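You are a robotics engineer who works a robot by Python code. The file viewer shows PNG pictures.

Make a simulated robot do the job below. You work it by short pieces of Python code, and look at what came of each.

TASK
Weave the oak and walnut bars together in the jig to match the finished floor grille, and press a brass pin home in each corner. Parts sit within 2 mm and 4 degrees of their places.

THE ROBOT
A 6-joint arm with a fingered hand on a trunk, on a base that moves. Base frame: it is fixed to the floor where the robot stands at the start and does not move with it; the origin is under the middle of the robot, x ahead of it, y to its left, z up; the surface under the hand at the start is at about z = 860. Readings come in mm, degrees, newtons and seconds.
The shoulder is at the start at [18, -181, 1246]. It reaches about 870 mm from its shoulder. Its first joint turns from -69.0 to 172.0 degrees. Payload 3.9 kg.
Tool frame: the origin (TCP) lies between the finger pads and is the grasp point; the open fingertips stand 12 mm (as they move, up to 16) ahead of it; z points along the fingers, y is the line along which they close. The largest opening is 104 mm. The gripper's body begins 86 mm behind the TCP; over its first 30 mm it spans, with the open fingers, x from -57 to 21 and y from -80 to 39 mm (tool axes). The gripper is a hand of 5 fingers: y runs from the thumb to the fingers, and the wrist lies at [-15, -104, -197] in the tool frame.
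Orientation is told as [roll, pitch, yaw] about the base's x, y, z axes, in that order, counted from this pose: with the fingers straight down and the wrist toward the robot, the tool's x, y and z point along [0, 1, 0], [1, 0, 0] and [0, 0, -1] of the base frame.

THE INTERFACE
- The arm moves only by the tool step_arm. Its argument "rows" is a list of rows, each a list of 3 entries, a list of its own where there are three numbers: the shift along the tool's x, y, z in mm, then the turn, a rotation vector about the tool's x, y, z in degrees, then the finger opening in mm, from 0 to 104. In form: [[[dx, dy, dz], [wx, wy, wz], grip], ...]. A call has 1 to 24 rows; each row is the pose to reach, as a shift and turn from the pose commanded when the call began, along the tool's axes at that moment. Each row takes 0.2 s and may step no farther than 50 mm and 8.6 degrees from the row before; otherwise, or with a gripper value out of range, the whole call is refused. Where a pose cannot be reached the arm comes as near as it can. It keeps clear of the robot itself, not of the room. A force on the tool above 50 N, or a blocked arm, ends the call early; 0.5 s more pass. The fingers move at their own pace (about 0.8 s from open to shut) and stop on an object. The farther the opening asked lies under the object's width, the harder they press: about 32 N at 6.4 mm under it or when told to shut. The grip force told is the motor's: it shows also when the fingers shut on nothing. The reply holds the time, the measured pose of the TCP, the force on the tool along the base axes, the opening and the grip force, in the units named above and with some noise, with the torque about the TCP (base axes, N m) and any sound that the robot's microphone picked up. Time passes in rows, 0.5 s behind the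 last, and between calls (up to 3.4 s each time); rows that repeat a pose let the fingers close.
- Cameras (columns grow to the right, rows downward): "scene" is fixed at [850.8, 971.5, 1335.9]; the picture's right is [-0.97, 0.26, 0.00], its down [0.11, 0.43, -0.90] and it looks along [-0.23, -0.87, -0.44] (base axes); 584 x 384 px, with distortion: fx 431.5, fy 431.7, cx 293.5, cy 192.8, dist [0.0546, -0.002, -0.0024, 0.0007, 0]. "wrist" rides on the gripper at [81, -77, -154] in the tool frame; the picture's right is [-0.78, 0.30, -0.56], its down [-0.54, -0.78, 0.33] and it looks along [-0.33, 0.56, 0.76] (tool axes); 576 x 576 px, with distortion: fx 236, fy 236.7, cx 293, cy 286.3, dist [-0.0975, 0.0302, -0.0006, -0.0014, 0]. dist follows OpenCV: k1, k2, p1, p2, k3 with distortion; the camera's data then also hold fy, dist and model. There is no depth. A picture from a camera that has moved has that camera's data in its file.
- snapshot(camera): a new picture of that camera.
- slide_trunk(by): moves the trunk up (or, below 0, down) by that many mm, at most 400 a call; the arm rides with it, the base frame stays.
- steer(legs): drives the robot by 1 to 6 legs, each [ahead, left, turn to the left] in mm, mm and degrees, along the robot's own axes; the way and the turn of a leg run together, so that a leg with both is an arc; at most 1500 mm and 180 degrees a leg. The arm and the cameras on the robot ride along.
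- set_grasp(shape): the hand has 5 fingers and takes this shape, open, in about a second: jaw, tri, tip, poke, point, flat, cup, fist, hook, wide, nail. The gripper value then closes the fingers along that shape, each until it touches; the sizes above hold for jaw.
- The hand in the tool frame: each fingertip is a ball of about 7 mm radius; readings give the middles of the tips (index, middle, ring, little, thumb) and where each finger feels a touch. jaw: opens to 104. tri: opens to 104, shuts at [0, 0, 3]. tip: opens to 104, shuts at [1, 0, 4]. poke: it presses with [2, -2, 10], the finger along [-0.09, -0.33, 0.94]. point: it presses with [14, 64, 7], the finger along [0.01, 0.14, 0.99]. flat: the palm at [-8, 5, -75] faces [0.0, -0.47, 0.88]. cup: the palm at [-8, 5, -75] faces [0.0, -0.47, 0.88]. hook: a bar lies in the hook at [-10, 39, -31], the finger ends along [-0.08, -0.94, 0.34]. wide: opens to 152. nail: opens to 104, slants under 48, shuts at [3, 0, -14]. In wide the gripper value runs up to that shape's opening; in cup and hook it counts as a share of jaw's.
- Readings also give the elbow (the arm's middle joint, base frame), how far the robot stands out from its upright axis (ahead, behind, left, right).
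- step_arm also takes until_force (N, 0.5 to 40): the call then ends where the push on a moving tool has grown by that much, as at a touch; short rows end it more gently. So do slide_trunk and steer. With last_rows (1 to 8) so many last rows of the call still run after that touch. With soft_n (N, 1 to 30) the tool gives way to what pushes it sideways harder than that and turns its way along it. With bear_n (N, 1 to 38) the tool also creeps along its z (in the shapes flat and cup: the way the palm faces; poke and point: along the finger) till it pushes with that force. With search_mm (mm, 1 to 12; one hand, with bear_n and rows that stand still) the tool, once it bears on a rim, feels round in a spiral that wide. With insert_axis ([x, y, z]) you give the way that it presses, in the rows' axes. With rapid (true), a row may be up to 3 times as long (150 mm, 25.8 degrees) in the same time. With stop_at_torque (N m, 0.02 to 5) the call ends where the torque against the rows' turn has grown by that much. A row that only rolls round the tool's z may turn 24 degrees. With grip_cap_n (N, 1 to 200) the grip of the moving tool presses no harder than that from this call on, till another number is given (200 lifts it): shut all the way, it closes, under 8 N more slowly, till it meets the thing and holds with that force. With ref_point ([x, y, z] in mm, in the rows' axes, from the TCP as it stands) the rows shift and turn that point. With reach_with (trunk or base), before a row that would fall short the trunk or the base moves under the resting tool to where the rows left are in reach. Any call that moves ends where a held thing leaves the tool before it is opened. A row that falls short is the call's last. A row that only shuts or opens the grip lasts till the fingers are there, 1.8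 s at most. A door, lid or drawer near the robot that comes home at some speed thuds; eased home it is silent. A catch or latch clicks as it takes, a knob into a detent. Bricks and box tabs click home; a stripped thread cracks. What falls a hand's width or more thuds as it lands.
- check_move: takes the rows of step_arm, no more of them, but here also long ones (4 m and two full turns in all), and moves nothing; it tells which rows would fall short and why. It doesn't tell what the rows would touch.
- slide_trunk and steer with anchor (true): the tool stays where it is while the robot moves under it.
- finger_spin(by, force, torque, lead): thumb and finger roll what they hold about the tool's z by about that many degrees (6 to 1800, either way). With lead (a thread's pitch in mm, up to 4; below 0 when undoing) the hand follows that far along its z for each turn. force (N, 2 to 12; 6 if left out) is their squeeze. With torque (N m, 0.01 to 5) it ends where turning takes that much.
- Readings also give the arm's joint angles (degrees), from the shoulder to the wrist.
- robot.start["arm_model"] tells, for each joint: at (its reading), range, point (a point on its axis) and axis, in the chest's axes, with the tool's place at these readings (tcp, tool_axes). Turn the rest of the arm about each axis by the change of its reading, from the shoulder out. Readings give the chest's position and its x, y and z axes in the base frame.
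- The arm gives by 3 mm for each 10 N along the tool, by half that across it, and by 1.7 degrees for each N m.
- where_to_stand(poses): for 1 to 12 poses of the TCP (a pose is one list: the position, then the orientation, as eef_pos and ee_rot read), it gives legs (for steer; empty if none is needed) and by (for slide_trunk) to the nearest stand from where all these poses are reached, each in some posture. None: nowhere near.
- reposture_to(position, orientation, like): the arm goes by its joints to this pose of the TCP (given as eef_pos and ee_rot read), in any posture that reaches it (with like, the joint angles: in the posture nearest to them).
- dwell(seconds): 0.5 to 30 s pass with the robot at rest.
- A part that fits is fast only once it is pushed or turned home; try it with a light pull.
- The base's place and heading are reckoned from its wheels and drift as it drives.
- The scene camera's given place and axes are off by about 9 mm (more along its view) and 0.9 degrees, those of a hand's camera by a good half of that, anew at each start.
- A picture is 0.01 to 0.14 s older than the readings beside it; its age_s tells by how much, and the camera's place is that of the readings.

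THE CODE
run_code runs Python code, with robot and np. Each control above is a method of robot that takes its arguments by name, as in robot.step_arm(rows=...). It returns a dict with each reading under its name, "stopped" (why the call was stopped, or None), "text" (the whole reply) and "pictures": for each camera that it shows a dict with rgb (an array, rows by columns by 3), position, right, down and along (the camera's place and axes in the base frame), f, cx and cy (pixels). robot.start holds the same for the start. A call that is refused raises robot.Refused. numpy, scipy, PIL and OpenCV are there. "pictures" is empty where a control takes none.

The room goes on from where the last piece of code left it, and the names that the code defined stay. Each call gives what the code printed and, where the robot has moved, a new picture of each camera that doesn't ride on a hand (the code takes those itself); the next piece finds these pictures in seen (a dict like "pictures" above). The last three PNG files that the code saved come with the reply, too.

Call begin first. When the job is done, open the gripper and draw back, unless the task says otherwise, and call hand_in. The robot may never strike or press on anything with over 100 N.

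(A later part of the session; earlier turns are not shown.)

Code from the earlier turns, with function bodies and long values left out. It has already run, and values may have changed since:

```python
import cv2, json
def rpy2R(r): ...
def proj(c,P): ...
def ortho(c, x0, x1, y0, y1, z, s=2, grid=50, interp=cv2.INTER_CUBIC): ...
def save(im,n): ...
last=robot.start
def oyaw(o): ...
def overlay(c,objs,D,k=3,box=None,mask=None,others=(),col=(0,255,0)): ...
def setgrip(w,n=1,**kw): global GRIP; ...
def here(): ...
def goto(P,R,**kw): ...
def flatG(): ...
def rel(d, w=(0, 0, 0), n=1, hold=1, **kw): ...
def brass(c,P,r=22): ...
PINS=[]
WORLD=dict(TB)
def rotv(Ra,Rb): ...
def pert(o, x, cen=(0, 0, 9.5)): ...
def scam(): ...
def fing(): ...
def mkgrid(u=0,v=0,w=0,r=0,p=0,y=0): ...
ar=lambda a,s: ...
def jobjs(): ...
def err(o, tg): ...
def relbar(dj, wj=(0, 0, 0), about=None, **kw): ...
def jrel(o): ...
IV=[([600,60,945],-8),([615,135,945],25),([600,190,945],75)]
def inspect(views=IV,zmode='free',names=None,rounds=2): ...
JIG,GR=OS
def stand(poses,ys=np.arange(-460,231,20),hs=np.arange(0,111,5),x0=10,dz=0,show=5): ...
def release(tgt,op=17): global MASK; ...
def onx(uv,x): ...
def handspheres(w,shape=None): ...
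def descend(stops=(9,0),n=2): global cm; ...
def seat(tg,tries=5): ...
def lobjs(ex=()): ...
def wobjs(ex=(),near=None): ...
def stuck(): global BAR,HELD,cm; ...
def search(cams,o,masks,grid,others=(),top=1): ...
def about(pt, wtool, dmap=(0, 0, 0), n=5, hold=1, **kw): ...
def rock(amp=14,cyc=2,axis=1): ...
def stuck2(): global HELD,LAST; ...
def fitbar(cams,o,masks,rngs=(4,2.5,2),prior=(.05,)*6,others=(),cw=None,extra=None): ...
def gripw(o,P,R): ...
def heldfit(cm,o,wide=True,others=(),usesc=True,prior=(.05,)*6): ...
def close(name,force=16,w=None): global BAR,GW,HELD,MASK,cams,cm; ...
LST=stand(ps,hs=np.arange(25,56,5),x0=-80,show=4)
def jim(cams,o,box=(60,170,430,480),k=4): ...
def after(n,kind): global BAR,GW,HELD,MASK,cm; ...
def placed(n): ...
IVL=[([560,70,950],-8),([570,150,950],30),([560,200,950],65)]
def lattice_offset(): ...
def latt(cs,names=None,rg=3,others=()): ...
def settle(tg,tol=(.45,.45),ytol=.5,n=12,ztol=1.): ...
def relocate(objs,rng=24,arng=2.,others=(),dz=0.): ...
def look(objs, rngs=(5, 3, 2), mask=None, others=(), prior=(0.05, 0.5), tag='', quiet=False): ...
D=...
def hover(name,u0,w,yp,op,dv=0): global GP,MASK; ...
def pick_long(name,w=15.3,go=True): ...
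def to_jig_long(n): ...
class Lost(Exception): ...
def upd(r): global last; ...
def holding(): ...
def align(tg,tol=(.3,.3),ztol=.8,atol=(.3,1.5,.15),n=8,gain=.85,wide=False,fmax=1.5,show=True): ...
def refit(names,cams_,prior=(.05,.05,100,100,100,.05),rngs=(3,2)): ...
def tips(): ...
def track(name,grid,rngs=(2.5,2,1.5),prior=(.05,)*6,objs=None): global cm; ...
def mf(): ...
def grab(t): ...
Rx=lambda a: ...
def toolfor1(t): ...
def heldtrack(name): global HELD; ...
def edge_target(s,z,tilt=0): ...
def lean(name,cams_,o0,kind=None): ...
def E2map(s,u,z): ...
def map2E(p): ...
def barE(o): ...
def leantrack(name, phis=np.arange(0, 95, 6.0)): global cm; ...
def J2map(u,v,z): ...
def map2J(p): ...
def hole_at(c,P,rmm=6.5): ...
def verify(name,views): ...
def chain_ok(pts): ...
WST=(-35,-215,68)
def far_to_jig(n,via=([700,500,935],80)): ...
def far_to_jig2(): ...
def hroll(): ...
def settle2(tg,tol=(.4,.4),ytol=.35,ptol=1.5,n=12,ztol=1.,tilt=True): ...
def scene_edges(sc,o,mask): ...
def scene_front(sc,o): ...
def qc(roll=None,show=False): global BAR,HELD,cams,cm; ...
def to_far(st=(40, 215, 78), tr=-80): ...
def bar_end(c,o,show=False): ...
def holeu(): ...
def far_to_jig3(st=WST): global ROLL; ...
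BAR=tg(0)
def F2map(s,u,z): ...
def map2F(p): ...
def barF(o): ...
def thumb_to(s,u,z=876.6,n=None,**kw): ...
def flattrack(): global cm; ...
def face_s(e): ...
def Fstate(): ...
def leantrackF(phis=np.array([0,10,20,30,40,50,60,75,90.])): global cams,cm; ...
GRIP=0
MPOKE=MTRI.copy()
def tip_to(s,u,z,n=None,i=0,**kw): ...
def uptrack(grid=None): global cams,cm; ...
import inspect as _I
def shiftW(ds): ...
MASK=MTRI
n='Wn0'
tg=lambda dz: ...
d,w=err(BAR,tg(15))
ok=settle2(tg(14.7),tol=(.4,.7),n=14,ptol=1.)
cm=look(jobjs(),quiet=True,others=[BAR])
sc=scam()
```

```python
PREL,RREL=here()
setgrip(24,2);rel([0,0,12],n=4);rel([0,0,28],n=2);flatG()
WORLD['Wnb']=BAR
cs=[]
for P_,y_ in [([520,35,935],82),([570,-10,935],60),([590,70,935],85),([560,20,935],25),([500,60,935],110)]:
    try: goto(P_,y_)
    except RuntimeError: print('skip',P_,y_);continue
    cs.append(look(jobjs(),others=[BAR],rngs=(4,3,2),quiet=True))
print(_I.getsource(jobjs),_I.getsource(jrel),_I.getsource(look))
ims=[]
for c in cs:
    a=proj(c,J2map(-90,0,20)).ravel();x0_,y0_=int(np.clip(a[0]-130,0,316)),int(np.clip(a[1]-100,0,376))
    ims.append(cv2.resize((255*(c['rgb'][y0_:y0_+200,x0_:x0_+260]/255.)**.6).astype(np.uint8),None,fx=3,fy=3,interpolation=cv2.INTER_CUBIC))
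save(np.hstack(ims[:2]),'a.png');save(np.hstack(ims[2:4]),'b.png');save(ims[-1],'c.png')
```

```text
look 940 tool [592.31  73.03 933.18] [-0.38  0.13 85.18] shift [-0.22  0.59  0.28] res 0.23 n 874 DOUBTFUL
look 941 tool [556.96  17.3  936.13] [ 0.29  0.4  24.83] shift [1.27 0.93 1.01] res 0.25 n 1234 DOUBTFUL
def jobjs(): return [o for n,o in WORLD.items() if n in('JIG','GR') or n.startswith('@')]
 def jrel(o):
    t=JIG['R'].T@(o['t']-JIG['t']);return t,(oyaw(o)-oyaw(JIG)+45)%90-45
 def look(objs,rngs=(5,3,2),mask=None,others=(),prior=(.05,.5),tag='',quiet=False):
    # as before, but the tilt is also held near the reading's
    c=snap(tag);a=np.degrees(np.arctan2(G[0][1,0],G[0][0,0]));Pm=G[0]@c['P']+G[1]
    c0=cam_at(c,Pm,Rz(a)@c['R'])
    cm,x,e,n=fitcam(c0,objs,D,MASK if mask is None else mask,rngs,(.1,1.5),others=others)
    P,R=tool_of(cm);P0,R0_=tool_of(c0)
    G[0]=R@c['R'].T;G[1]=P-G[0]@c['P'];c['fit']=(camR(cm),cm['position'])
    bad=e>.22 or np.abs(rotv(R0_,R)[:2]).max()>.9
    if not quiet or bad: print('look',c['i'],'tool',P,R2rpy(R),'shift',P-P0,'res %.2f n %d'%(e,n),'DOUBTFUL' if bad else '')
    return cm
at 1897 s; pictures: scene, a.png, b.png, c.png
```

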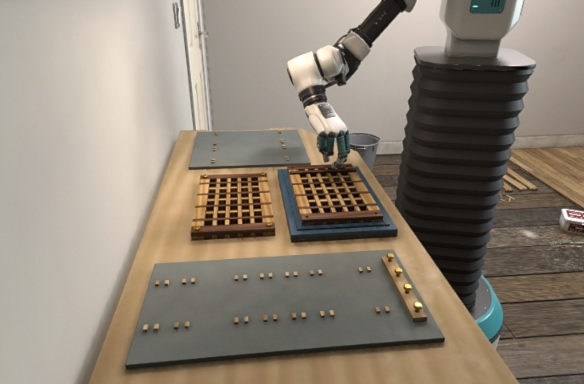

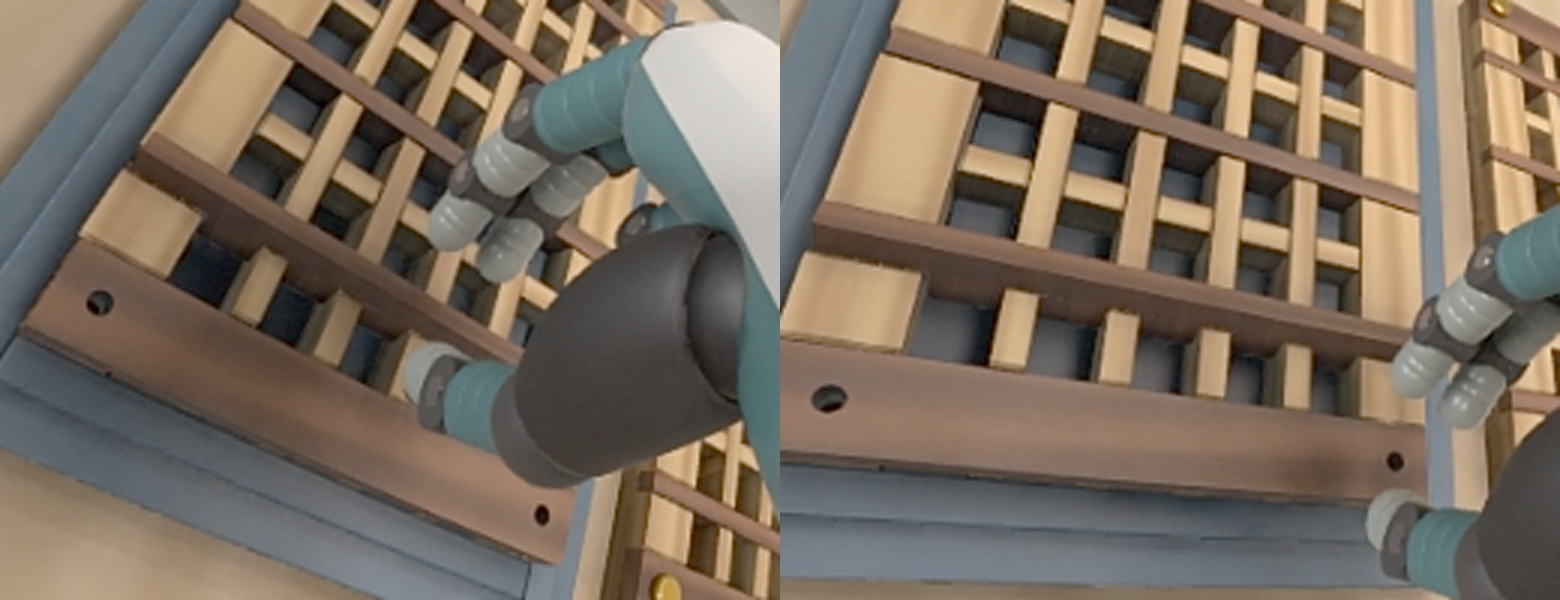

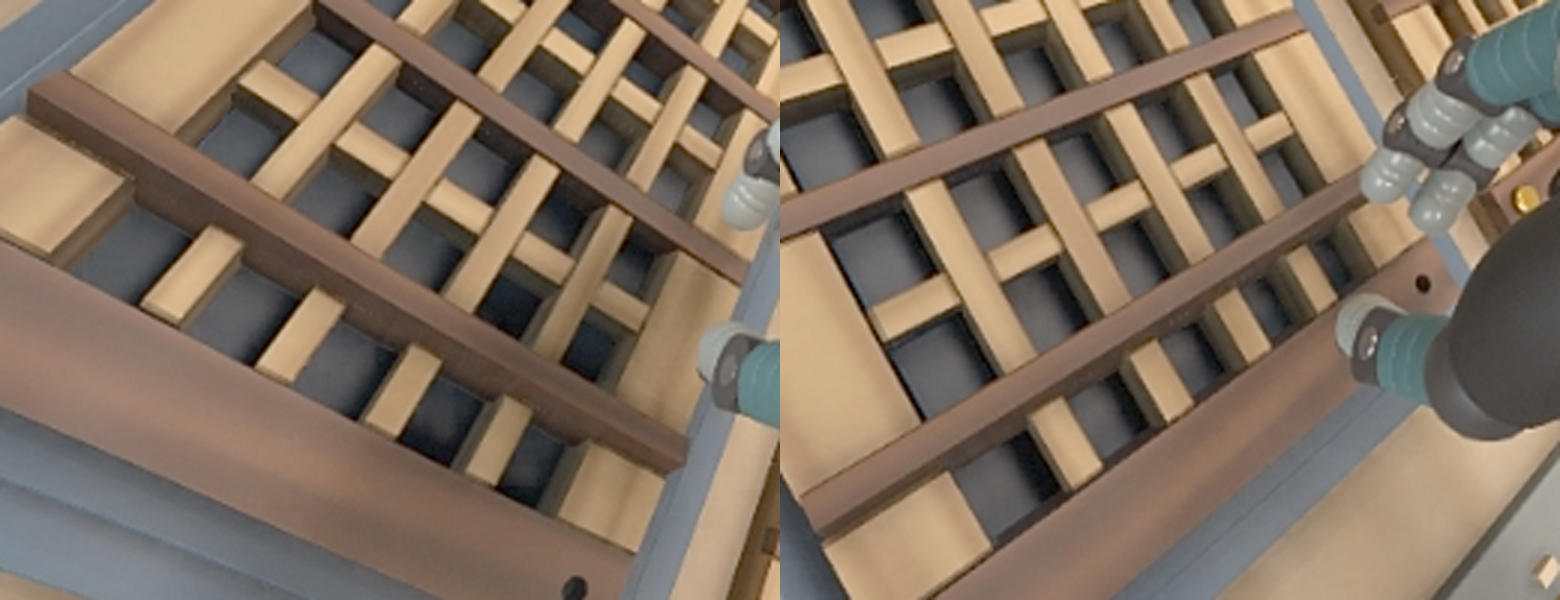

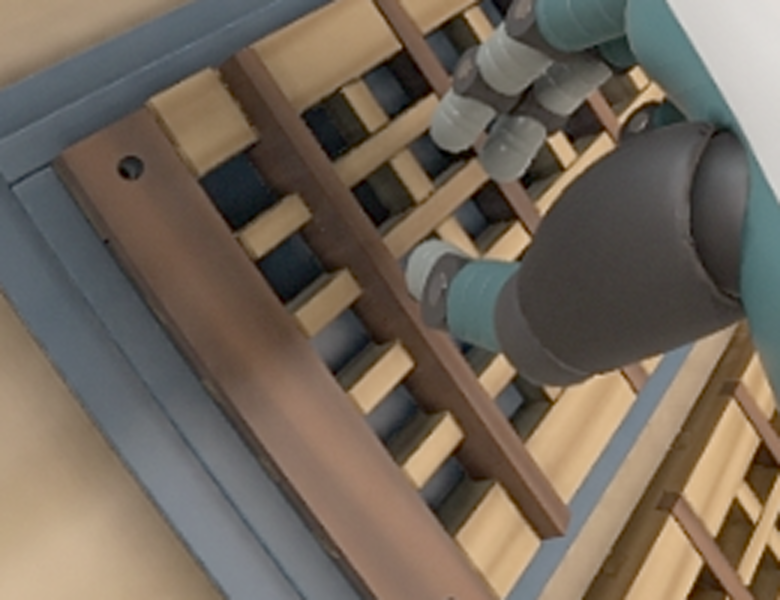

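```python
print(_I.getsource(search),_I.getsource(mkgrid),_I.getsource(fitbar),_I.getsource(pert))
def jsec(o):
    out=[]
    for a in(-80,0,80):
        out.append([map2J(o['t']+o['R']@[a,b,c_]).round(1).tolist() for b,c_ in((-3.95,9.5),(3.95,9.5),(-3.95,19),(3.95,19))])
    z=JIG['R'].T@o['R'][:,2]
    return out,'lean to +u %.1f'%np.degrees(np.arctan2(z[0],z[2]))
for st_ in (BAR,tg(9.5)):
    o,g,s=search(cs,st_,[MASK]*len(cs),mkgrid(ar(1,1),ar(3,1),ar(2,1),ar(12,4),ar(1,1),ar(2,.5)),jobjs())
    o,x_,e,n_,sd=fitbar(cs,o,[MASK]*len(cs),(2.5,2,1.5),others=jobjs())
    print(g,s,e,n_,sd);print(*jsec(o)[0],jsec(o)[1],sep='\n');print(jrel(o))
    if st_ is BAR: oA=o
    else: oB=o
```

```text
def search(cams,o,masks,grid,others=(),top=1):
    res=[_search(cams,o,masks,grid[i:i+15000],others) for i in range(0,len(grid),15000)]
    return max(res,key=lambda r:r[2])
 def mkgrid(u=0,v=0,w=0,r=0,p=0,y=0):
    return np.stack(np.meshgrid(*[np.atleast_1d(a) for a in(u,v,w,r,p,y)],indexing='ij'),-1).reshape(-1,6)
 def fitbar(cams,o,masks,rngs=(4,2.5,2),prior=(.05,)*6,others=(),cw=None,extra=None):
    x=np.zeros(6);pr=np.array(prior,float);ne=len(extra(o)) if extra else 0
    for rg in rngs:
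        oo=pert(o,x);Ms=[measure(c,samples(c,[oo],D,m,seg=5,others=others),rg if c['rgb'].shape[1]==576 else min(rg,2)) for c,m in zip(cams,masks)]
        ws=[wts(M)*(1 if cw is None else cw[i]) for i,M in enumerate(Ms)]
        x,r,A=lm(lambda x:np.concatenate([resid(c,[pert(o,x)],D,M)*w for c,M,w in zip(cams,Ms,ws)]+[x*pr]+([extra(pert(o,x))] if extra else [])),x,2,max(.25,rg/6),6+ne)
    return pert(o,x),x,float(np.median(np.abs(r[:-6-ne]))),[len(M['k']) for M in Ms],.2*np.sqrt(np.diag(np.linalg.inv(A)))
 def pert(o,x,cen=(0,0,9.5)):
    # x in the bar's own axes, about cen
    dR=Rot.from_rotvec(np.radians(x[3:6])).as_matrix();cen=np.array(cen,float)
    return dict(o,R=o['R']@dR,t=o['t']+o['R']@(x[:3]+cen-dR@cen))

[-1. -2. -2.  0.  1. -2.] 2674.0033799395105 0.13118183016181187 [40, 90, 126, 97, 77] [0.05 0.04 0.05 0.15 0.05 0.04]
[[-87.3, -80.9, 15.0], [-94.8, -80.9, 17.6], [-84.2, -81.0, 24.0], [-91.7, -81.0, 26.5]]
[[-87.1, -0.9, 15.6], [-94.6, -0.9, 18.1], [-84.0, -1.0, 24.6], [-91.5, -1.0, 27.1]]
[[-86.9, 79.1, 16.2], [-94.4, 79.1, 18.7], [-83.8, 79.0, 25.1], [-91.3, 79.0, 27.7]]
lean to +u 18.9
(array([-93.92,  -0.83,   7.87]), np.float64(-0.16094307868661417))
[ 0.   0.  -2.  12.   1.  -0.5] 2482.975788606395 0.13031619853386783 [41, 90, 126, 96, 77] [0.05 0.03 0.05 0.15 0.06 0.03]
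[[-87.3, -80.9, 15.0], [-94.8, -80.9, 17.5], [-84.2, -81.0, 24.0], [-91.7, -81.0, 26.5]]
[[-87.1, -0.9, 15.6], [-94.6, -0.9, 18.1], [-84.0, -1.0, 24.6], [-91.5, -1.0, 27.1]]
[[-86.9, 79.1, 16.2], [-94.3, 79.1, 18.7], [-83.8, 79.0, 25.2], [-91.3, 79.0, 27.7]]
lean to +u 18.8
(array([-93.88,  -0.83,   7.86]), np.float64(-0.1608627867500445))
at 1897 s; pictures: none, as the robot has not moved
```

```python
WORLD['Wnb']=oA
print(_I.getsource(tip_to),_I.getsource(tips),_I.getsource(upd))
goto([520,50,945],82)
r=upd(robot.set_grasp(shape='poke'));SHAPE='poke';print(r['grip_width'],r['fingertips'],GRIP)
setgrip(0,3);print(last['fingertips'],last['grip_width'],last['finger_force'])
MASK=MPOKE
cm=look(jobjs(),others=[oA]);im=cm['rgb'].copy();im[MASK==0]=im[MASK==0]//2;save(im,'a.png')
```

```text
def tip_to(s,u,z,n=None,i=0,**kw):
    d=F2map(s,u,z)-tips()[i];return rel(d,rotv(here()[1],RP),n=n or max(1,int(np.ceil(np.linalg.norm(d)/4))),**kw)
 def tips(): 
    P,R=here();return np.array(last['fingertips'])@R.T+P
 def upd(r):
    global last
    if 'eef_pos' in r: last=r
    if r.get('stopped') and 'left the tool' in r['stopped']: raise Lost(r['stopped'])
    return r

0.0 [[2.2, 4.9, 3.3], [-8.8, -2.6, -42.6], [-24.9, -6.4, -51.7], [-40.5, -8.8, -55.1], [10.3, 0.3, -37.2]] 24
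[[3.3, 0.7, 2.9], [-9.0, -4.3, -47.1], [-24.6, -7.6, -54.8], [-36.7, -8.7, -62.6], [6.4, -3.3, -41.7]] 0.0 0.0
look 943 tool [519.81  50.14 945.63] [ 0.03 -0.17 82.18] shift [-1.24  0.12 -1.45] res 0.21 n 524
at 1902 s; pictures: scene, a.png
```

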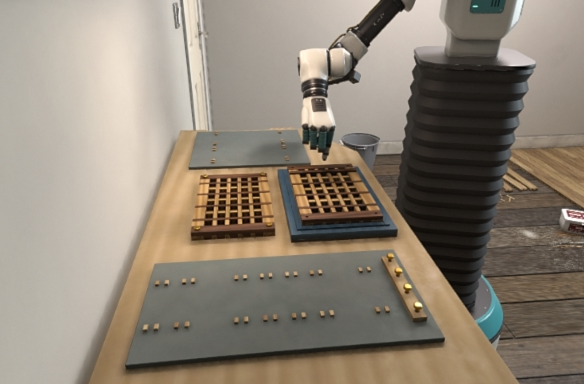

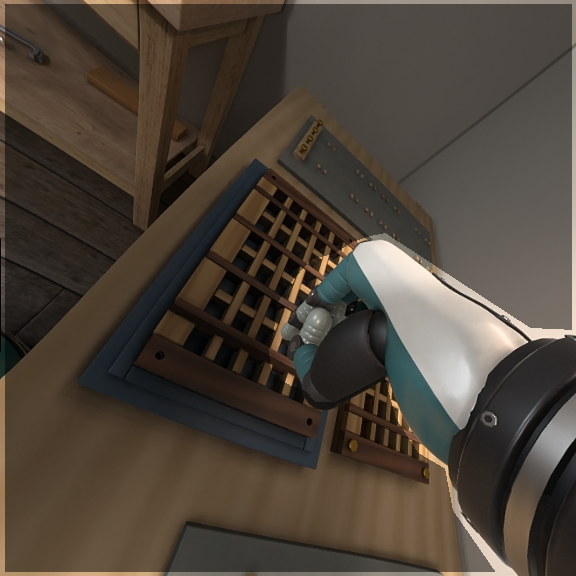

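```python
RJ=rpy2R([0,0,oyaw(JIG)])
def tipJ(i=0): return map2J(tips()[i])
def tipgo(u,v,z,Rt=None,step=4,**kw):
    d=J2map(u,v,z)-tips()[0];return rel(d,rotv(here()[1],RJ if Rt is None else Rt),n=int(np.clip(np.ceil(np.linalg.norm(d)/step),1,22)),**kw)
def lk():
    global cm
    cm=look(jobjs(),others=[WORLD['Wnb']] if 'Wnb' in WORLD else (),quiet=True,rngs=(3,2));return cm
tipgo(-74.8,-.4,42);lk();print(tipJ())
tipgo(-74.8,-.4,33);lk();print(tipJ())
tipgo(-74.8,-.4,25.5,step=2,until_force=1.5);lk();print(tipJ(),mf());fing()
def wtrack(grid=None):
    o,g,s=search([cm],WORLD['Wnb'],[MASK],mkgrid(0,ar(2,1),ar(2,1),ar(12,4),ar(1,1),0) if grid is None else grid,jobjs())
    o,x_,e,n_,sd=fitbar([cm],o,[MASK],(2,1.5),(.5,.05,.05,.05,.3,.3),others=jobjs());a,b=jsec(o);print(a[1],b,'res %.2f'%e,n_);return o
o=wtrack()
save(overlay(cm,[o],D,5,(165,245,365,405),MASK),'a.png')
```

```text
look 944 tool [522.9   54.63 922.49] [ 0.04 -0.16 82.17] shift [ 0.46  0.37 -1.34] res 0.22 n 534 DOUBTFUL
[-75.07  -1.85  41.31]
[-74.12   0.02  32.59]
look 946 tool [521.71  55.07 906.3 ] [ 0.2  -0.11 82.18] shift [-2.15  0.94 -0.6 ] res 0.23 n 546 DOUBTFUL
[-74.81  -0.6   25.13] [-0.02  0.   -0.4 ]
w 0.0 ff 0.0 [[3.3, 0.7, 2.9], [-9.0, -4.3, -47.1], [6.4, -3.3, -41.7]] None F [0.2, 0.0, 1.0]
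[[-88.5, -0.0, 18.6], [-95.9, -0.1, 21.3], [-85.2, -0.1, 27.5], [-92.6, -0.2, 30.2]] lean to +u 20.4 res 0.08 [51]
at 1907 s; pictures: scene, a.png
```

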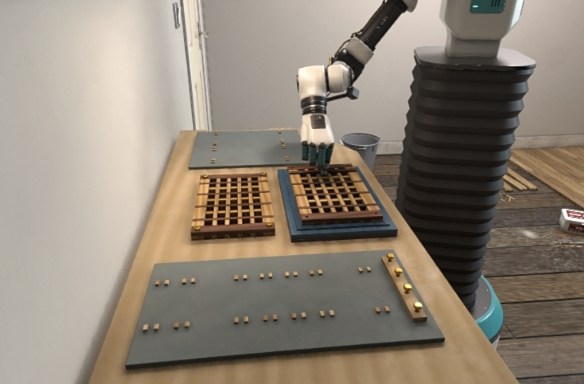

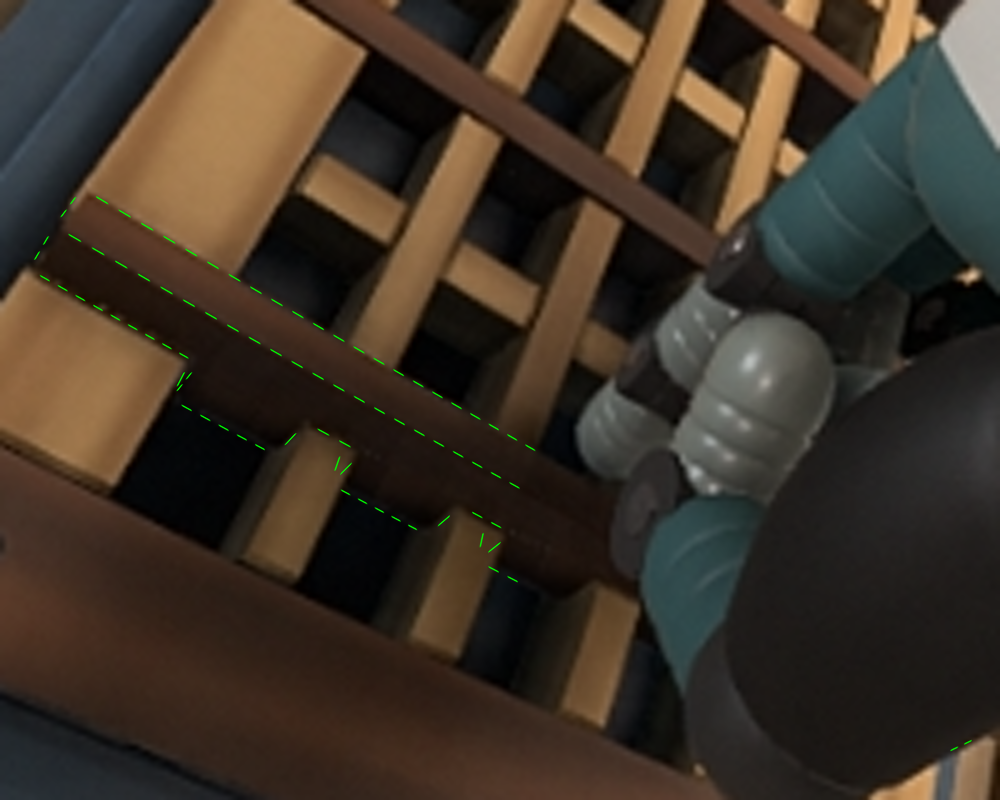

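```python
crop=lambda:cv2.resize((255*(cm['rgb'][265:395,160:310]/255.)**.6).astype(np.uint8),None,fx=3,fy=3,interpolation=cv2.INTER_CUBIC)
ims=[crop()]
for uu in(-76.5,-77.7,-78.8):
    tipgo(uu,-.4,25.3,step=1);lk();print(tipJ(),mf(),last.get('touch'));o=wtrack(mkgrid(0,ar(2,1),np.arange(-9,2,1.),ar(20,4),0,0));ims.append(crop())
    if float(jsec(o)[1].split()[-1])<6: break
save(np.hstack(ims),'a.png')
```

```text
look 947 tool [520.73  53.76 906.17] [-0.21 -0.04 82.67] shift [ 0.63 -0.03 -0.23] res 0.23 n 530 DOUBTFUL
[-76.27   0.18  24.97] [-0.18 -0.12 -0.12] None
[[-88.6, -0.6, 18.6], [-96.0, -0.7, 21.3], [-85.2, -0.7, 27.4], [-92.6, -0.8, 30.2]] lean to +u 20.7 res 0.08 [48]
look 948 tool [521.96  52.34 906.8 ] [-0.14 -0.04 82.16] shift [0.55 0.49 0.23] res 0.23 n 531 DOUBTFUL
[-77.47  -1.23  25.61] [-0.34 -0.18 -0.09] None
[[-87.6, -0.5, 16.4], [-95.0, -0.6, 19.1], [-84.3, -0.6, 25.3], [-91.8, -0.7, 28.0]] lean to +u 20.2 res 0.12 [50]
look 949 tool [520.79  51.81 907.17] [ 0.4  -0.09 82.16] shift [-0.67 -0.74 -0.03] res 0.22 n 530 DOUBTFUL
[-78.15  -0.12  26.01] [ 0.23  0.21 -0.49] None
[[-88.2, 0.0, 18.3], [-95.7, -0.0, 20.6], [-85.4, -0.1, 27.3], [-92.9, -0.2, 29.7]] lean to +u 17.2 res 0.07 [51]
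at 1911 s; pictures: scene, a.png
```

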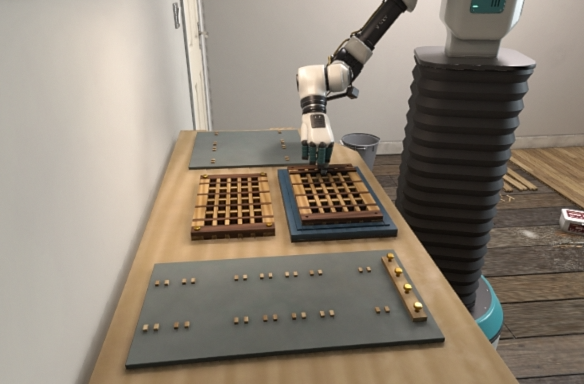

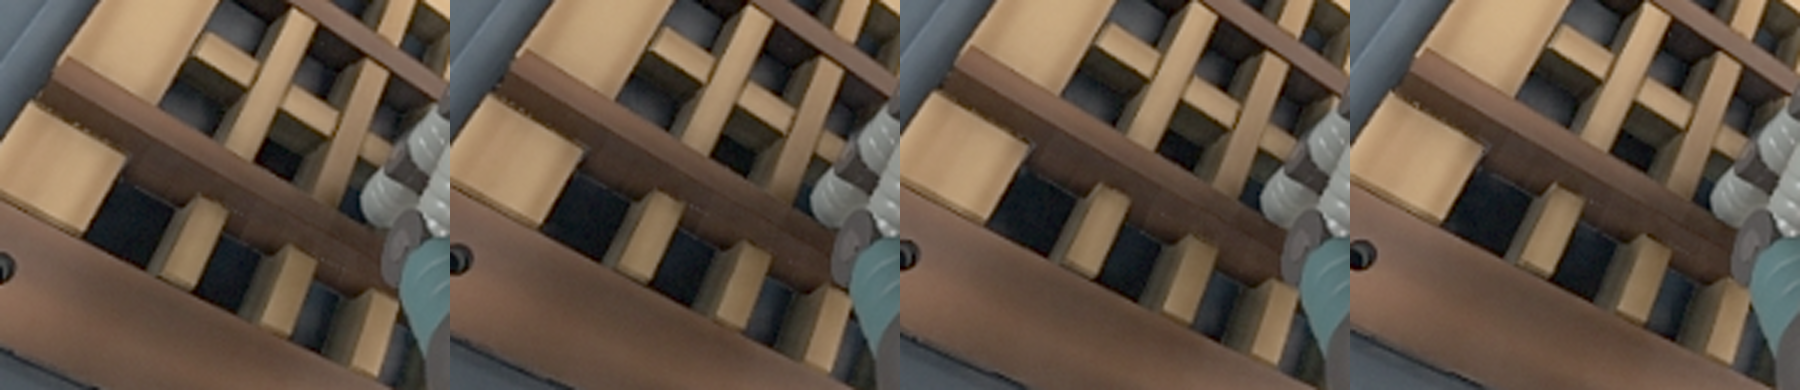

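```python
ims=[crop()]
for uu in(-79.5,-80.5,-81.3):
    tipgo(uu,-.4,25.6,step=1);lk();F_=mf();print(tipJ(),F_,last.get('touch'));o=wtrack(mkgrid(0,ar(2,1),np.arange(-9,2,1.),ar(20,4),0,0));ims.append(crop())
    if float(jsec(o)[1].split()[-1])<7 or np.linalg.norm(F_)>2.5: break
save(np.hstack(ims),'a.png')
```

```text
[-79.57   0.57  25.08] [-0.19  0.09  0.12] None
[[-86.7, -0.2, 7.4], [-94.5, -0.2, 8.3], [-85.5, -0.2, 16.8], [-93.4, -0.2, 17.8]] lean to +u 6.9 res 0.13 [38]
at 1912 s; pictures: scene, a.png
```

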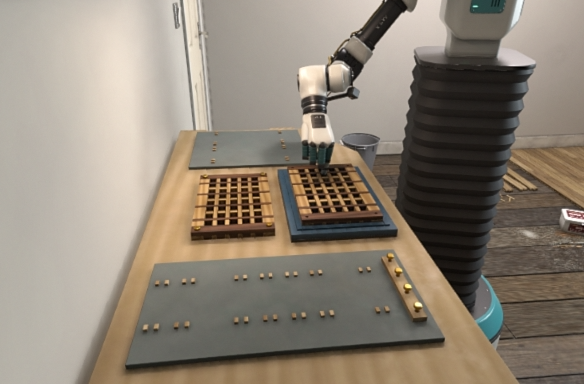

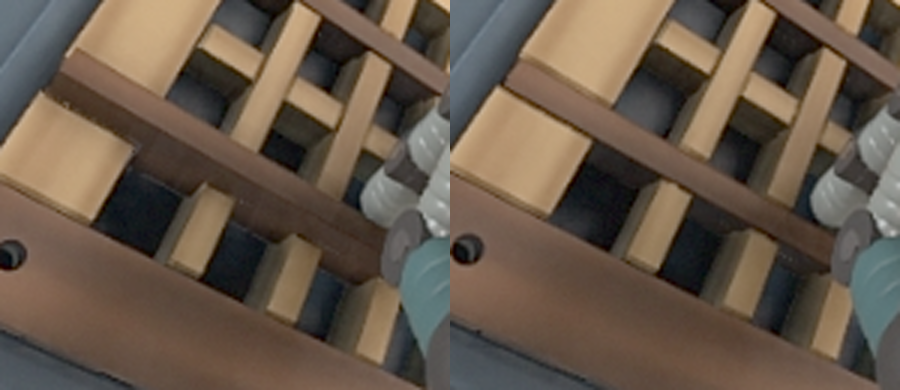

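```python
rel([0,0,10],n=3);rel([0,0,30],n=2);flatG()
WORLD.pop('Wnb');WORLD['@Wn0']=tg(0)
cs=verify('@Wn0',[([570,-10,935],60),([590,70,935],85),([560,20,935],25)])
save(cs[0]['rgb'],'a.png');save(cs[2]['rgb'],'b.png')
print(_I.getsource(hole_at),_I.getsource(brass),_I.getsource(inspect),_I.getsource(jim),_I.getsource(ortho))
```

```text
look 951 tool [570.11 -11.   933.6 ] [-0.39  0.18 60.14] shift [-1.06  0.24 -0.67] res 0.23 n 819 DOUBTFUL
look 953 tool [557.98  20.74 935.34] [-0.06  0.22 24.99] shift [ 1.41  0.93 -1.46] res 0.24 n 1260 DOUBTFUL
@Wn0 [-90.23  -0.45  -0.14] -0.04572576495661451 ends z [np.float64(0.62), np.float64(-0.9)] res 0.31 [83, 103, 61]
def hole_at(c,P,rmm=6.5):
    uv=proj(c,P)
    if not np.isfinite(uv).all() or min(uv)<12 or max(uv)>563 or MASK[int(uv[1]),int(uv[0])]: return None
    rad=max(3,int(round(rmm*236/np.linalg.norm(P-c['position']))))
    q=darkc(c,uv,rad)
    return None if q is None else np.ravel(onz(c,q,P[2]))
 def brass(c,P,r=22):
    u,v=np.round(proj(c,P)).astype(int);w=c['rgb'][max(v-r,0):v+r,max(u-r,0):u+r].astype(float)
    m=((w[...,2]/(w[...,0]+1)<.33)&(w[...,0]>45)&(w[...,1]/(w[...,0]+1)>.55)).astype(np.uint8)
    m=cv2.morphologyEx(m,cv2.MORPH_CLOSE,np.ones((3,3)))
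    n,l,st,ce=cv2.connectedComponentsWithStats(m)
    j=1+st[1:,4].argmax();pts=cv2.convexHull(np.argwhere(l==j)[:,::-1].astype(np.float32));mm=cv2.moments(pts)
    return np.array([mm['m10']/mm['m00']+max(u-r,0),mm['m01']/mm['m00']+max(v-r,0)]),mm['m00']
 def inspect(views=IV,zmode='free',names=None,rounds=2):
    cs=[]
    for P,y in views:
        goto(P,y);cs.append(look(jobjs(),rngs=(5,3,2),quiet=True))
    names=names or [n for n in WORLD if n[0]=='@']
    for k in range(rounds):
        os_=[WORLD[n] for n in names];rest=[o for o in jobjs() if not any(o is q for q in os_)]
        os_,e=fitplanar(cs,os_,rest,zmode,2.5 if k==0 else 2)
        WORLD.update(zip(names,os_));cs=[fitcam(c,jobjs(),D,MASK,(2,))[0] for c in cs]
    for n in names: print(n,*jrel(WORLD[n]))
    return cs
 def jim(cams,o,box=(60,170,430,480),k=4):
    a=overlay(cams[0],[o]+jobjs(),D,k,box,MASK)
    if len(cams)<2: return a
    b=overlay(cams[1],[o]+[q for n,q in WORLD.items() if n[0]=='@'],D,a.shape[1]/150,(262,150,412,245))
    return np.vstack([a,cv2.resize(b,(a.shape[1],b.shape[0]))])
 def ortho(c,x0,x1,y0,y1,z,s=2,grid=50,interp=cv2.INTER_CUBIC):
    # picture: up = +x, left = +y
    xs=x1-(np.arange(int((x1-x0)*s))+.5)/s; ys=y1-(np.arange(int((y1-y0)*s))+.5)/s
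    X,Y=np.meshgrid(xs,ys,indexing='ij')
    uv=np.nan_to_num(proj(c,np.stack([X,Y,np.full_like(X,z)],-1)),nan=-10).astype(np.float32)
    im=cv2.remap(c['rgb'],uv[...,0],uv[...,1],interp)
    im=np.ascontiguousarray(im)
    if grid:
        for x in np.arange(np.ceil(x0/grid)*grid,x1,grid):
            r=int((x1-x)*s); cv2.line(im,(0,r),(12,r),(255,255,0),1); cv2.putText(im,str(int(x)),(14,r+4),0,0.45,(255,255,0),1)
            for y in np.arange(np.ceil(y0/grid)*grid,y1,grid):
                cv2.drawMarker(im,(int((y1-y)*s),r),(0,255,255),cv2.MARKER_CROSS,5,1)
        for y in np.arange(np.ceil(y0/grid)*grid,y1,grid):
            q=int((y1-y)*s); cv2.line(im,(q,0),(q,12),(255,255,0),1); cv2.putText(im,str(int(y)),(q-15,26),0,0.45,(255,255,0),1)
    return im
at 1922 s; pictures: scene, a.png, b.png
```

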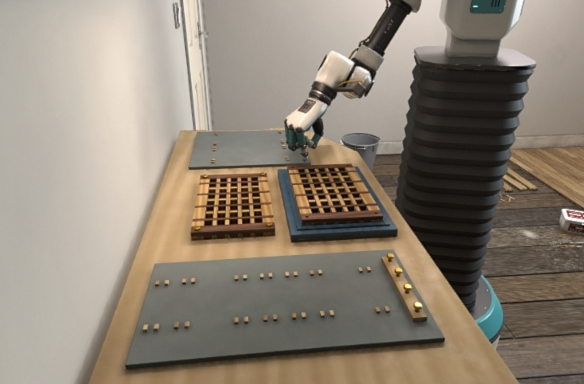

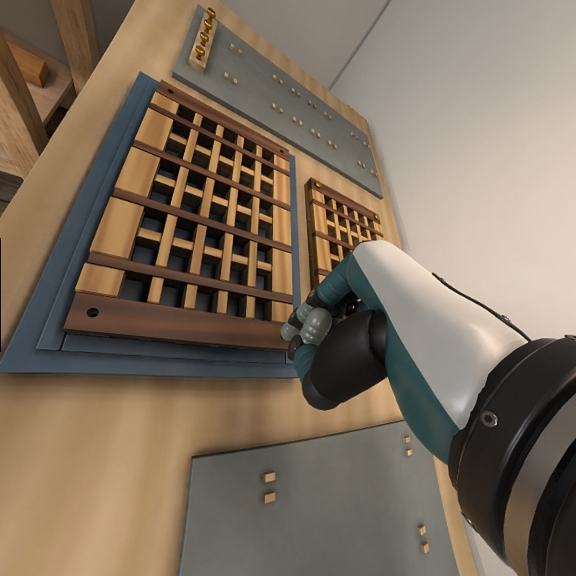

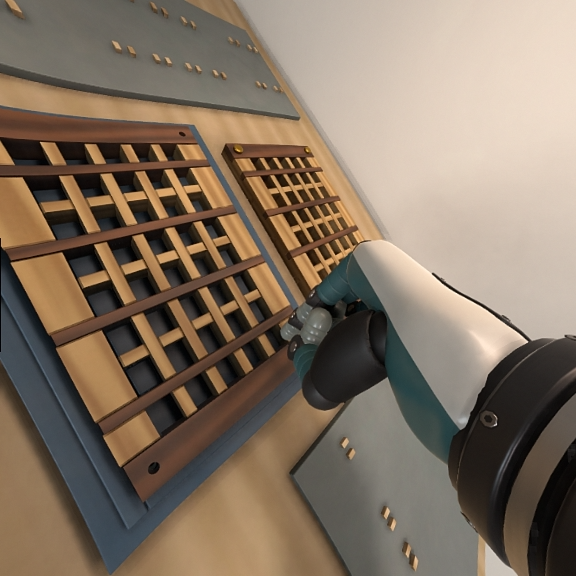

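```python
def probe(u,v,F=6,z0=32,Rt=None,depth=9,show=True):
    tipgo(u,v,z0+6,Rt,step=15);lk()
    tipgo(u,v,z0,Rt);lk();z1=tipJ()[2];e1=last['eef_pos'][2]
    r=rel([0,0,-depth],n=int(depth/1.5),hold=0,until_force=F);t=tipJ();F_=mf();t2=tipJ()
    if show: print('probe',u,v,'tip',t2,'top %.2f'%(t2[2]-7.2),'F',F_,last['fingertips'][0],(last.get('touch') or [None])[0])
    rel([0,0,12],n=3,hold=0);return t2[2]-7.2
import io,contextlib
def qprobe(*a,**k):
    s=io.StringIO()
    with contextlib.redirect_stdout(s): z=probe(*a,**k)
    print([l for l in s.getvalue().split('\n') if l.startswith('probe')][0]);return z
goto([520,30,935],82);flatG()
print(chain_ok([(J2map(u,v,30),82) for u,v in((-128,55),(-128,-55),(-90,-60),(-90,60),(-30,60),(-30,-60),(30,-60),(30,60))]))
for u,v in((-128,55),(-108,73),(-90,55),(-60,73)): qprobe(u,v)
```

```text
[(np.float64(0.0), 31, [-10.0, 41.0, 113.0, 41.0, -61.0, -1.0]), (np.float64(0.0), 32, [-1.0, 50.0, 94.0, 60.0, -55.0, -16.0]), (np.float64(0.0), 50, [9.0, 43.0, 87.0, 55.0, -62.0, -21.0]), (np.float64(0.0), 36, [-1.0, 32.0, 108.0, 37.0, -68.0, -7.0]), (np.float64(0.0), 37, [12.0, 22.0, 97.0, 31.0, -72.0, -13.0]), (np.float64(0.0), 43, [23.0, 33.0, 74.0, 46.0, -66.0, -27.0]), (np.float64(0.0), 49, [37.0, 26.0, 57.0, 40.0, -64.0, -33.0]), (np.float64(0.0), 39, [23.0, 16.0, 83.0, 26.0, -71.0, -18.0])]
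probe -128 55 tip [-127.98   51.65   25.41] top 18.21 F [-0.1  0.1  0.2] [1.2, -0.4, 2.7] [5.5, 2.5, 10.1]
probe -108 73 tip [-112.06   75.58   27.39] top 20.19 F [ 0.5 -0.1 -0.2] [2.7, -0.8, 2.4] None
probe -90 55 tip [-91.3   53.47  26.45] top 19.25 F [-0.8  1.   4.9] [3.4, -0.5, 3.2] [5.1, 4.0, 11.2]
probe -60 73 tip [-60.27  74.51  26.34] top 19.14 F [-0.3  1.   2.5] [2.7, -1.3, 3.4] [5.2, 1.8, 11.2]
at 1947 s; pictures: scene
```

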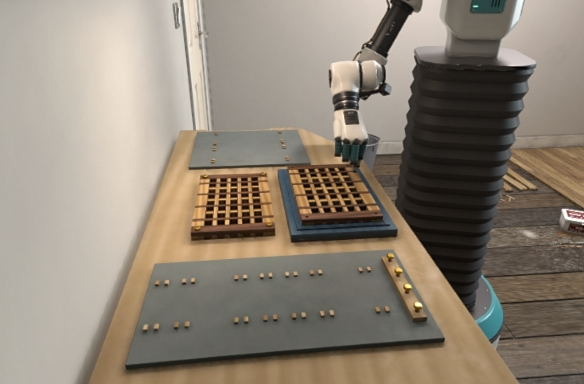

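```python
def probe(u,v,z1=24.4,z0=30,Rt=None):
    tipgo(u,v,z0+7,Rt,step=15);lk()
    tipgo(u,v,z0,Rt);lk();a=tipJ()
    rel([0,0,z1-a[2]],n=4,hold=3);F_=mf();t2=tipJ()
    print('probe',u,v,'from',a,'tip',t2,'top %.2f'%(t2[2]-7.2),'F',F_,last['fingertips'][0],(last.get('touch') or [None])[0])
    rel([0,0,12],n=3,hold=0);return t2[2]-7.2
for u,v in((-128,50),(-128,-50),(-90,-55),(-60,-73),(-30,-55),(-30,55),(30,55),(30,-55)): qprobe(u,v)
```

```text
probe -128 50 from [-127.81   48.2    29.63] tip [-129.75   50.86   28.44] top 21.24 F [0.65 0.87 7.01] [2.7, -2.0, 1.0] [5.3, 2.2, 9.8]
probe -128 -50 from [-127.4   -46.68   30.42] tip [-128.41  -46.9    26.73] top 19.53 F [0.1  0.84 5.81] [1.8, -0.5, 2.9] [4.9, 1.9, 10.8]
probe -90 -55 from [-89.86 -55.68  29.31] tip [-89.7  -57.08  25.41] top 18.21 F [-0.3   0.5   1.65] [2.1, 0.5, 2.8] [-2.1, 2.8, 10.3]
probe -60 -73 from [-60.91 -72.7   30.08] tip [-61.88 -72.31  26.47] top 19.27 F [-0.57  0.37  4.76] [2.2, 0.0, 2.4] [4.3, 2.6, 10.3]
probe -30 -55 from [-29.76 -55.59  29.62] tip [-32.01 -53.74  28.11] top 20.91 F [ 0.38 -0.27  4.05] [3.1, -2.0, 1.7] [5.9, 1.6, 10.3]
probe -30 55 from [-29.83  54.83  31.69] tip [-29.88  55.11  25.58] top 18.38 F [-0.63  0.    4.66] [1.8, -0.4, 2.9] [5.1, 3.5, 10.4]
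probe 30 55 from [29.81 55.29 31.19] tip [29.53 53.64 28.09] top 20.89 F [-0.32  0.89  5.51] [1.5, -0.6, 3.2] [4.8, 3.4, 11.5]
probe 30 -55 from [ 30.17 -54.25  30.09] tip [ 30.88 -54.6   25.59] top 18.39 F [0.38 0.87 1.39] [2.4, 0.4, 2.4] [-1.7, 1.6, 8.2]
at 1997 s; pictures: scene
```

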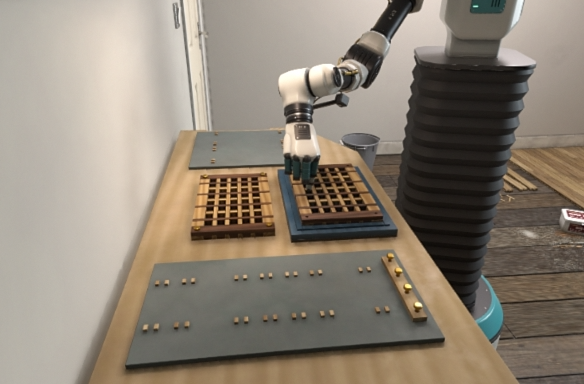

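```python
rel([0,0,25],n=2);flatG();print(IV,IVL,LST,WST)
VW=[([570,-10,935],60),([590,70,935],85),([600,130,940],70),([600,160,940],40),([560,90,940],20),([560,20,935],25),([540,-20,935],85)]
print(chain_ok([(np.array(p,float),y) for p,y in VW]))
cs=inspect(VW,zmode='free')
```

```text
[([600, 60, 945], -8), ([615, 135, 945], 25), ([600, 190, 945], 75)] [([560, 70, 950], -8), ([570, 150, 950], 30), ([560, 200, 950], 65)] (np.float64(-66.5), np.int64(100), np.int64(40)) (-35, -215, 68)
[(np.float64(0.0), 42, [-7.0, 52.0, 102.0, 40.0, -55.0, 19.0]), (np.float64(0.0), 42, [21.0, 39.0, 79.0, 54.0, -69.0, -28.0]), (np.float64(0.0), 46, [31.0, 28.0, 70.0, 34.0, -67.0, -15.0]), (np.float64(0.0), 41, [34.0, 18.0, 65.0, 4.0, -65.0, 20.0]), (np.float64(0.0), 36, [20.0, 18.0, 85.0, -8.0, -79.0, 43.0]), (np.float64(0.0), 36, [6.0, 29.0, 99.0, 4.0, -77.0, 45.0]), (np.float64(0.0), 38, [-11.0, 61.0, 104.0, 65.0, -49.0, -10.0])]
look 978 tool [569.95 -10.32 937.46] [-0.07  0.21 60.11] shift [-0.   -0.76 -0.11] res 0.24 n 829 DOUBTFUL
look 981 tool [599.58 160.35 939.15] [-0.51 -0.08 40.26] shift [-0.02  1.04 -1.  ] res 0.23 n 1221 DOUBTFUL
look 983 tool [558.17  19.19 932.69] [-0.12  0.2  24.64] shift [ 0.53 -0.89 -1.32] res 0.23 n 1273 DOUBTFUL
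look 984 tool [542.32 -20.65 936.14] [ 0.21 -0.18 85.3 ] shift [ 0.15  0.91 -0.25] res 0.23 n 455 DOUBTFUL
@O0 [-60.09  -0.39   0.02] -0.17830488308111114
@O2 [60.11  0.34  0.19] -0.053790433579365526
@O1 [0.04 0.1  0.15] -0.14095499178347382
@Lw1 [ 0.27 73.51 -0.24] -0.07417997248894892
@Ln3 [ 0.19 38.64  0.33] 0.06830945652113485
@Ln2 [ 0.07 12.6   0.33] 0.10908194674730964
@Ln1 [ -0.57 -13.43   0.46] 0.06125594123011524
@Lw0 [ -0.34 -73.55   0.3 ] 0.06538223187993708
@Ln0 [ -0.52 -39.46   0.31] 0.06734351792755433
@Wn3 [90.22 -0.58  0.22] -0.05180286383938437
@Ww1 [128.69  -0.51   0.1 ] 0.06783499216862765
@Wn2 [29.92 -0.6   0.13] -0.18926360188811486
@Ww0 [-128.59   -0.77   -0.02] 0.028796643951977785
@Wn1 [-30.2   -0.74   0.09] -0.1910467659652113
@Wn0 [-90.17  -0.93   0.  ] -0.19083539872247002
at 2013 s; pictures: scene
```

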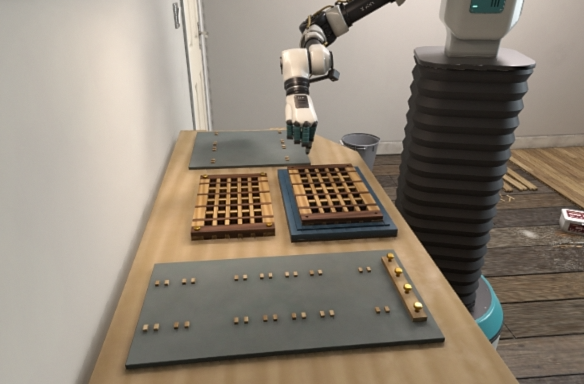

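```python
print(PINS, WORLD['BLK'])
HJ=[(-128.5,73.0),(-128.5,-73.8),(128.6,72.7),(128.6,-73.6)]
def patch(c,P,r=14,k=10,g=.6):
    a=proj(c,P).ravel()
    if not np.isfinite(a).all(): return np.zeros((2*r*k,2*r*k,3),np.uint8)
    M=np.array([[1/k,0,a[0]-r+.5/k],[0,1/k,a[1]-r+.5/k]],np.float32)
    im=cv2.warpAffine(c['rgb'],M,(2*r*k,2*r*k),flags=cv2.INTER_CUBIC|cv2.WARP_INVERSE_MAP)
    return (255*(im/255.)**g).astype(np.uint8)
rows=[]
for u,v in HJ:
    P_=J2map(u,v,19);sc_=sorted(cs,key=lambda c:np.linalg.norm(c['position']-P_))[:4]
    rows.append(np.hstack([patch(c,P_) for c in sc_]));print([np.round(c['position']-P_).tolist() for c in sc_])
save(np.vstack(rows),'a.png')
```

```text
[array([523.94, 536.24, 883.75]), array([517.98, 492.29, 885.21]), array([512.07, 448.81, 885.76]), array([506.18, 405.37, 885.37])] {'kind': 'block', 't': array([515.21, 470.69, 866.3 ]), 'R': array([[ 0.13, -0.99,  0.  ],
       [ 0.99,  0.13,  0.  ],
       [ 0.  ,  0.  ,  1.  ]])}
[[19.0, 47.0, 190.0], [26.0, -49.0, 194.0], [68.0, -13.0, 190.0], [61.0, 74.0, 196.0]]
[[-77.0, 6.0, 190.0], [-120.0, -29.0, 194.0], [-85.0, 94.0, 196.0], [-127.0, 67.0, 190.0]]
[[17.0, -95.0, 195.0], [-10.0, -130.0, 198.0], [26.0, -180.0, 196.0], [-16.0, -207.0, 190.0]]
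[[-128.0, -75.0, 195.0], [-155.0, -111.0, 198.0], [-119.0, -161.0, 196.0], [-161.0, -188.0, 190.0]]
at 2013 s; pictures: a.png
```

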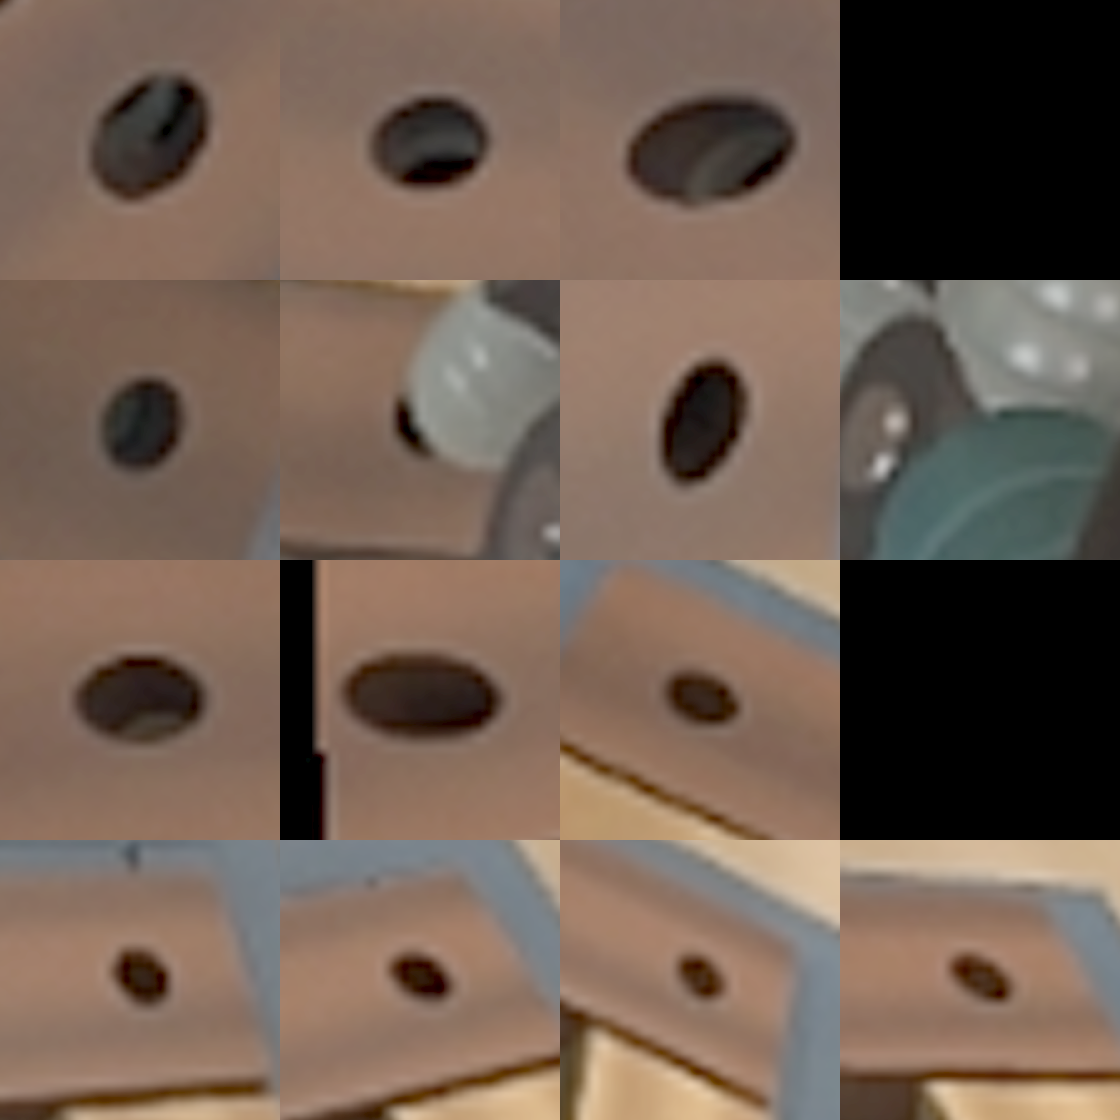

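```python
HP=[J2map(u,v,30) for u,v in HJ];print(np.round(HP))
for y_ in(-8,20,50,82):
    print('yaw',y_,'pins + far holes');stand([(p,rpy2R([0,0,y_])) for p in [PINS[0],PINS[3],HP[2],HP[3]]],show=2)
    print('   near holes');stand([(p,rpy2R([0,0,y_])) for p in [HP[0],HP[1]]],show=2)
    print('   all');stand([(p,rpy2R([0,0,y_])) for p in [PINS[2],PINS[3]]+HP],show=2)
```

```text
[[438.  13. 908.]
 [584.  -7. 908.]
 [473. 268. 908.]
 [618. 248. 908.]]
yaw -8 pins + far holes
  stand 29 140 65 margin 18 [ 34.  -5.  54. -40. -80.  80.]
  stand 26 120 65 margin 18 [ 38.  -5.  46. -41. -77.  83.]
   near holes
  stand -49 -440 80 margin 27 [ 33.   8.  59. -30. -88.  84.]
  stand -47 -420 75 margin 26 [ 33.   3.  60. -34. -87.  82.]
   all
  stand 13 20 55 margin 9 [ 53. -14.  16. -48. -67.  92.]
  stand 15 40 55 margin 7 [ 45. -14.  33. -47. -71.  85.]
yaw 20 pins + far holes
  stand 13 20 75 margin 24 [ 45.   5.  35. -30. -59.  63.]
  stand 10 0 80 margin 24 [ 45.   9.  33. -27. -59.  65.]
   near holes
  stand -52 -460 85 margin 36 [ 23.  16.  74. -17. -79.  62.]
  stand -47 -420 80 margin 35 [ 20.  12.  80. -20. -80.  58.]
   all
  stand 7 -20 55 margin 8 [ 53. -12.  18. -42. -50.  65.]
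  stand 10 0 50 margin 7 [ 50. -16.  22. -44. -51.  62.]
yaw 50 pins + far holes
  stand 10 0 75 margin 22 [ 44.   8.  39.  -8. -49.  25.]
  stand 13 20 70 margin 22 [ 44.   4.  41. -10. -49.  22.]
   near holes
  stand -33 -320 70 margin 36 [  6.  13. 102.  -1. -73.  23.]
  stand -39 -360 75 margin 35 [  8.  17.  98.   1. -72.  28.]
   all
  stand 5 -40 55 margin 8 [ 54.  -9.  22. -18. -40.  21.]
  stand 7 -20 50 margin 8 [ 52. -13.  24. -19. -41.  18.]
yaw 82 pins + far holes
  stand 18 60 60 margin 23 [ 47.   1.  40.  18. -54. -29.]
  stand 13 20 70 margin 23 [ 48.  10.  37.  22. -51. -26.]
   near holes
  stand -33 -320 65 margin 39 [ 12.  16.  98.  26. -74. -14.]
  stand -39 -360 70 margin 39 [ 14.  20.  94.  27. -71. -11.]
   all
  stand 13 20 45 margin 11 [ 50. -11.  35.  14. -53. -36.]
  stand 18 60 40 margin 9 [ 43. -14.  47.  12. -60. -38.]
at 2013 s; pictures: none, as the robot has not moved
```

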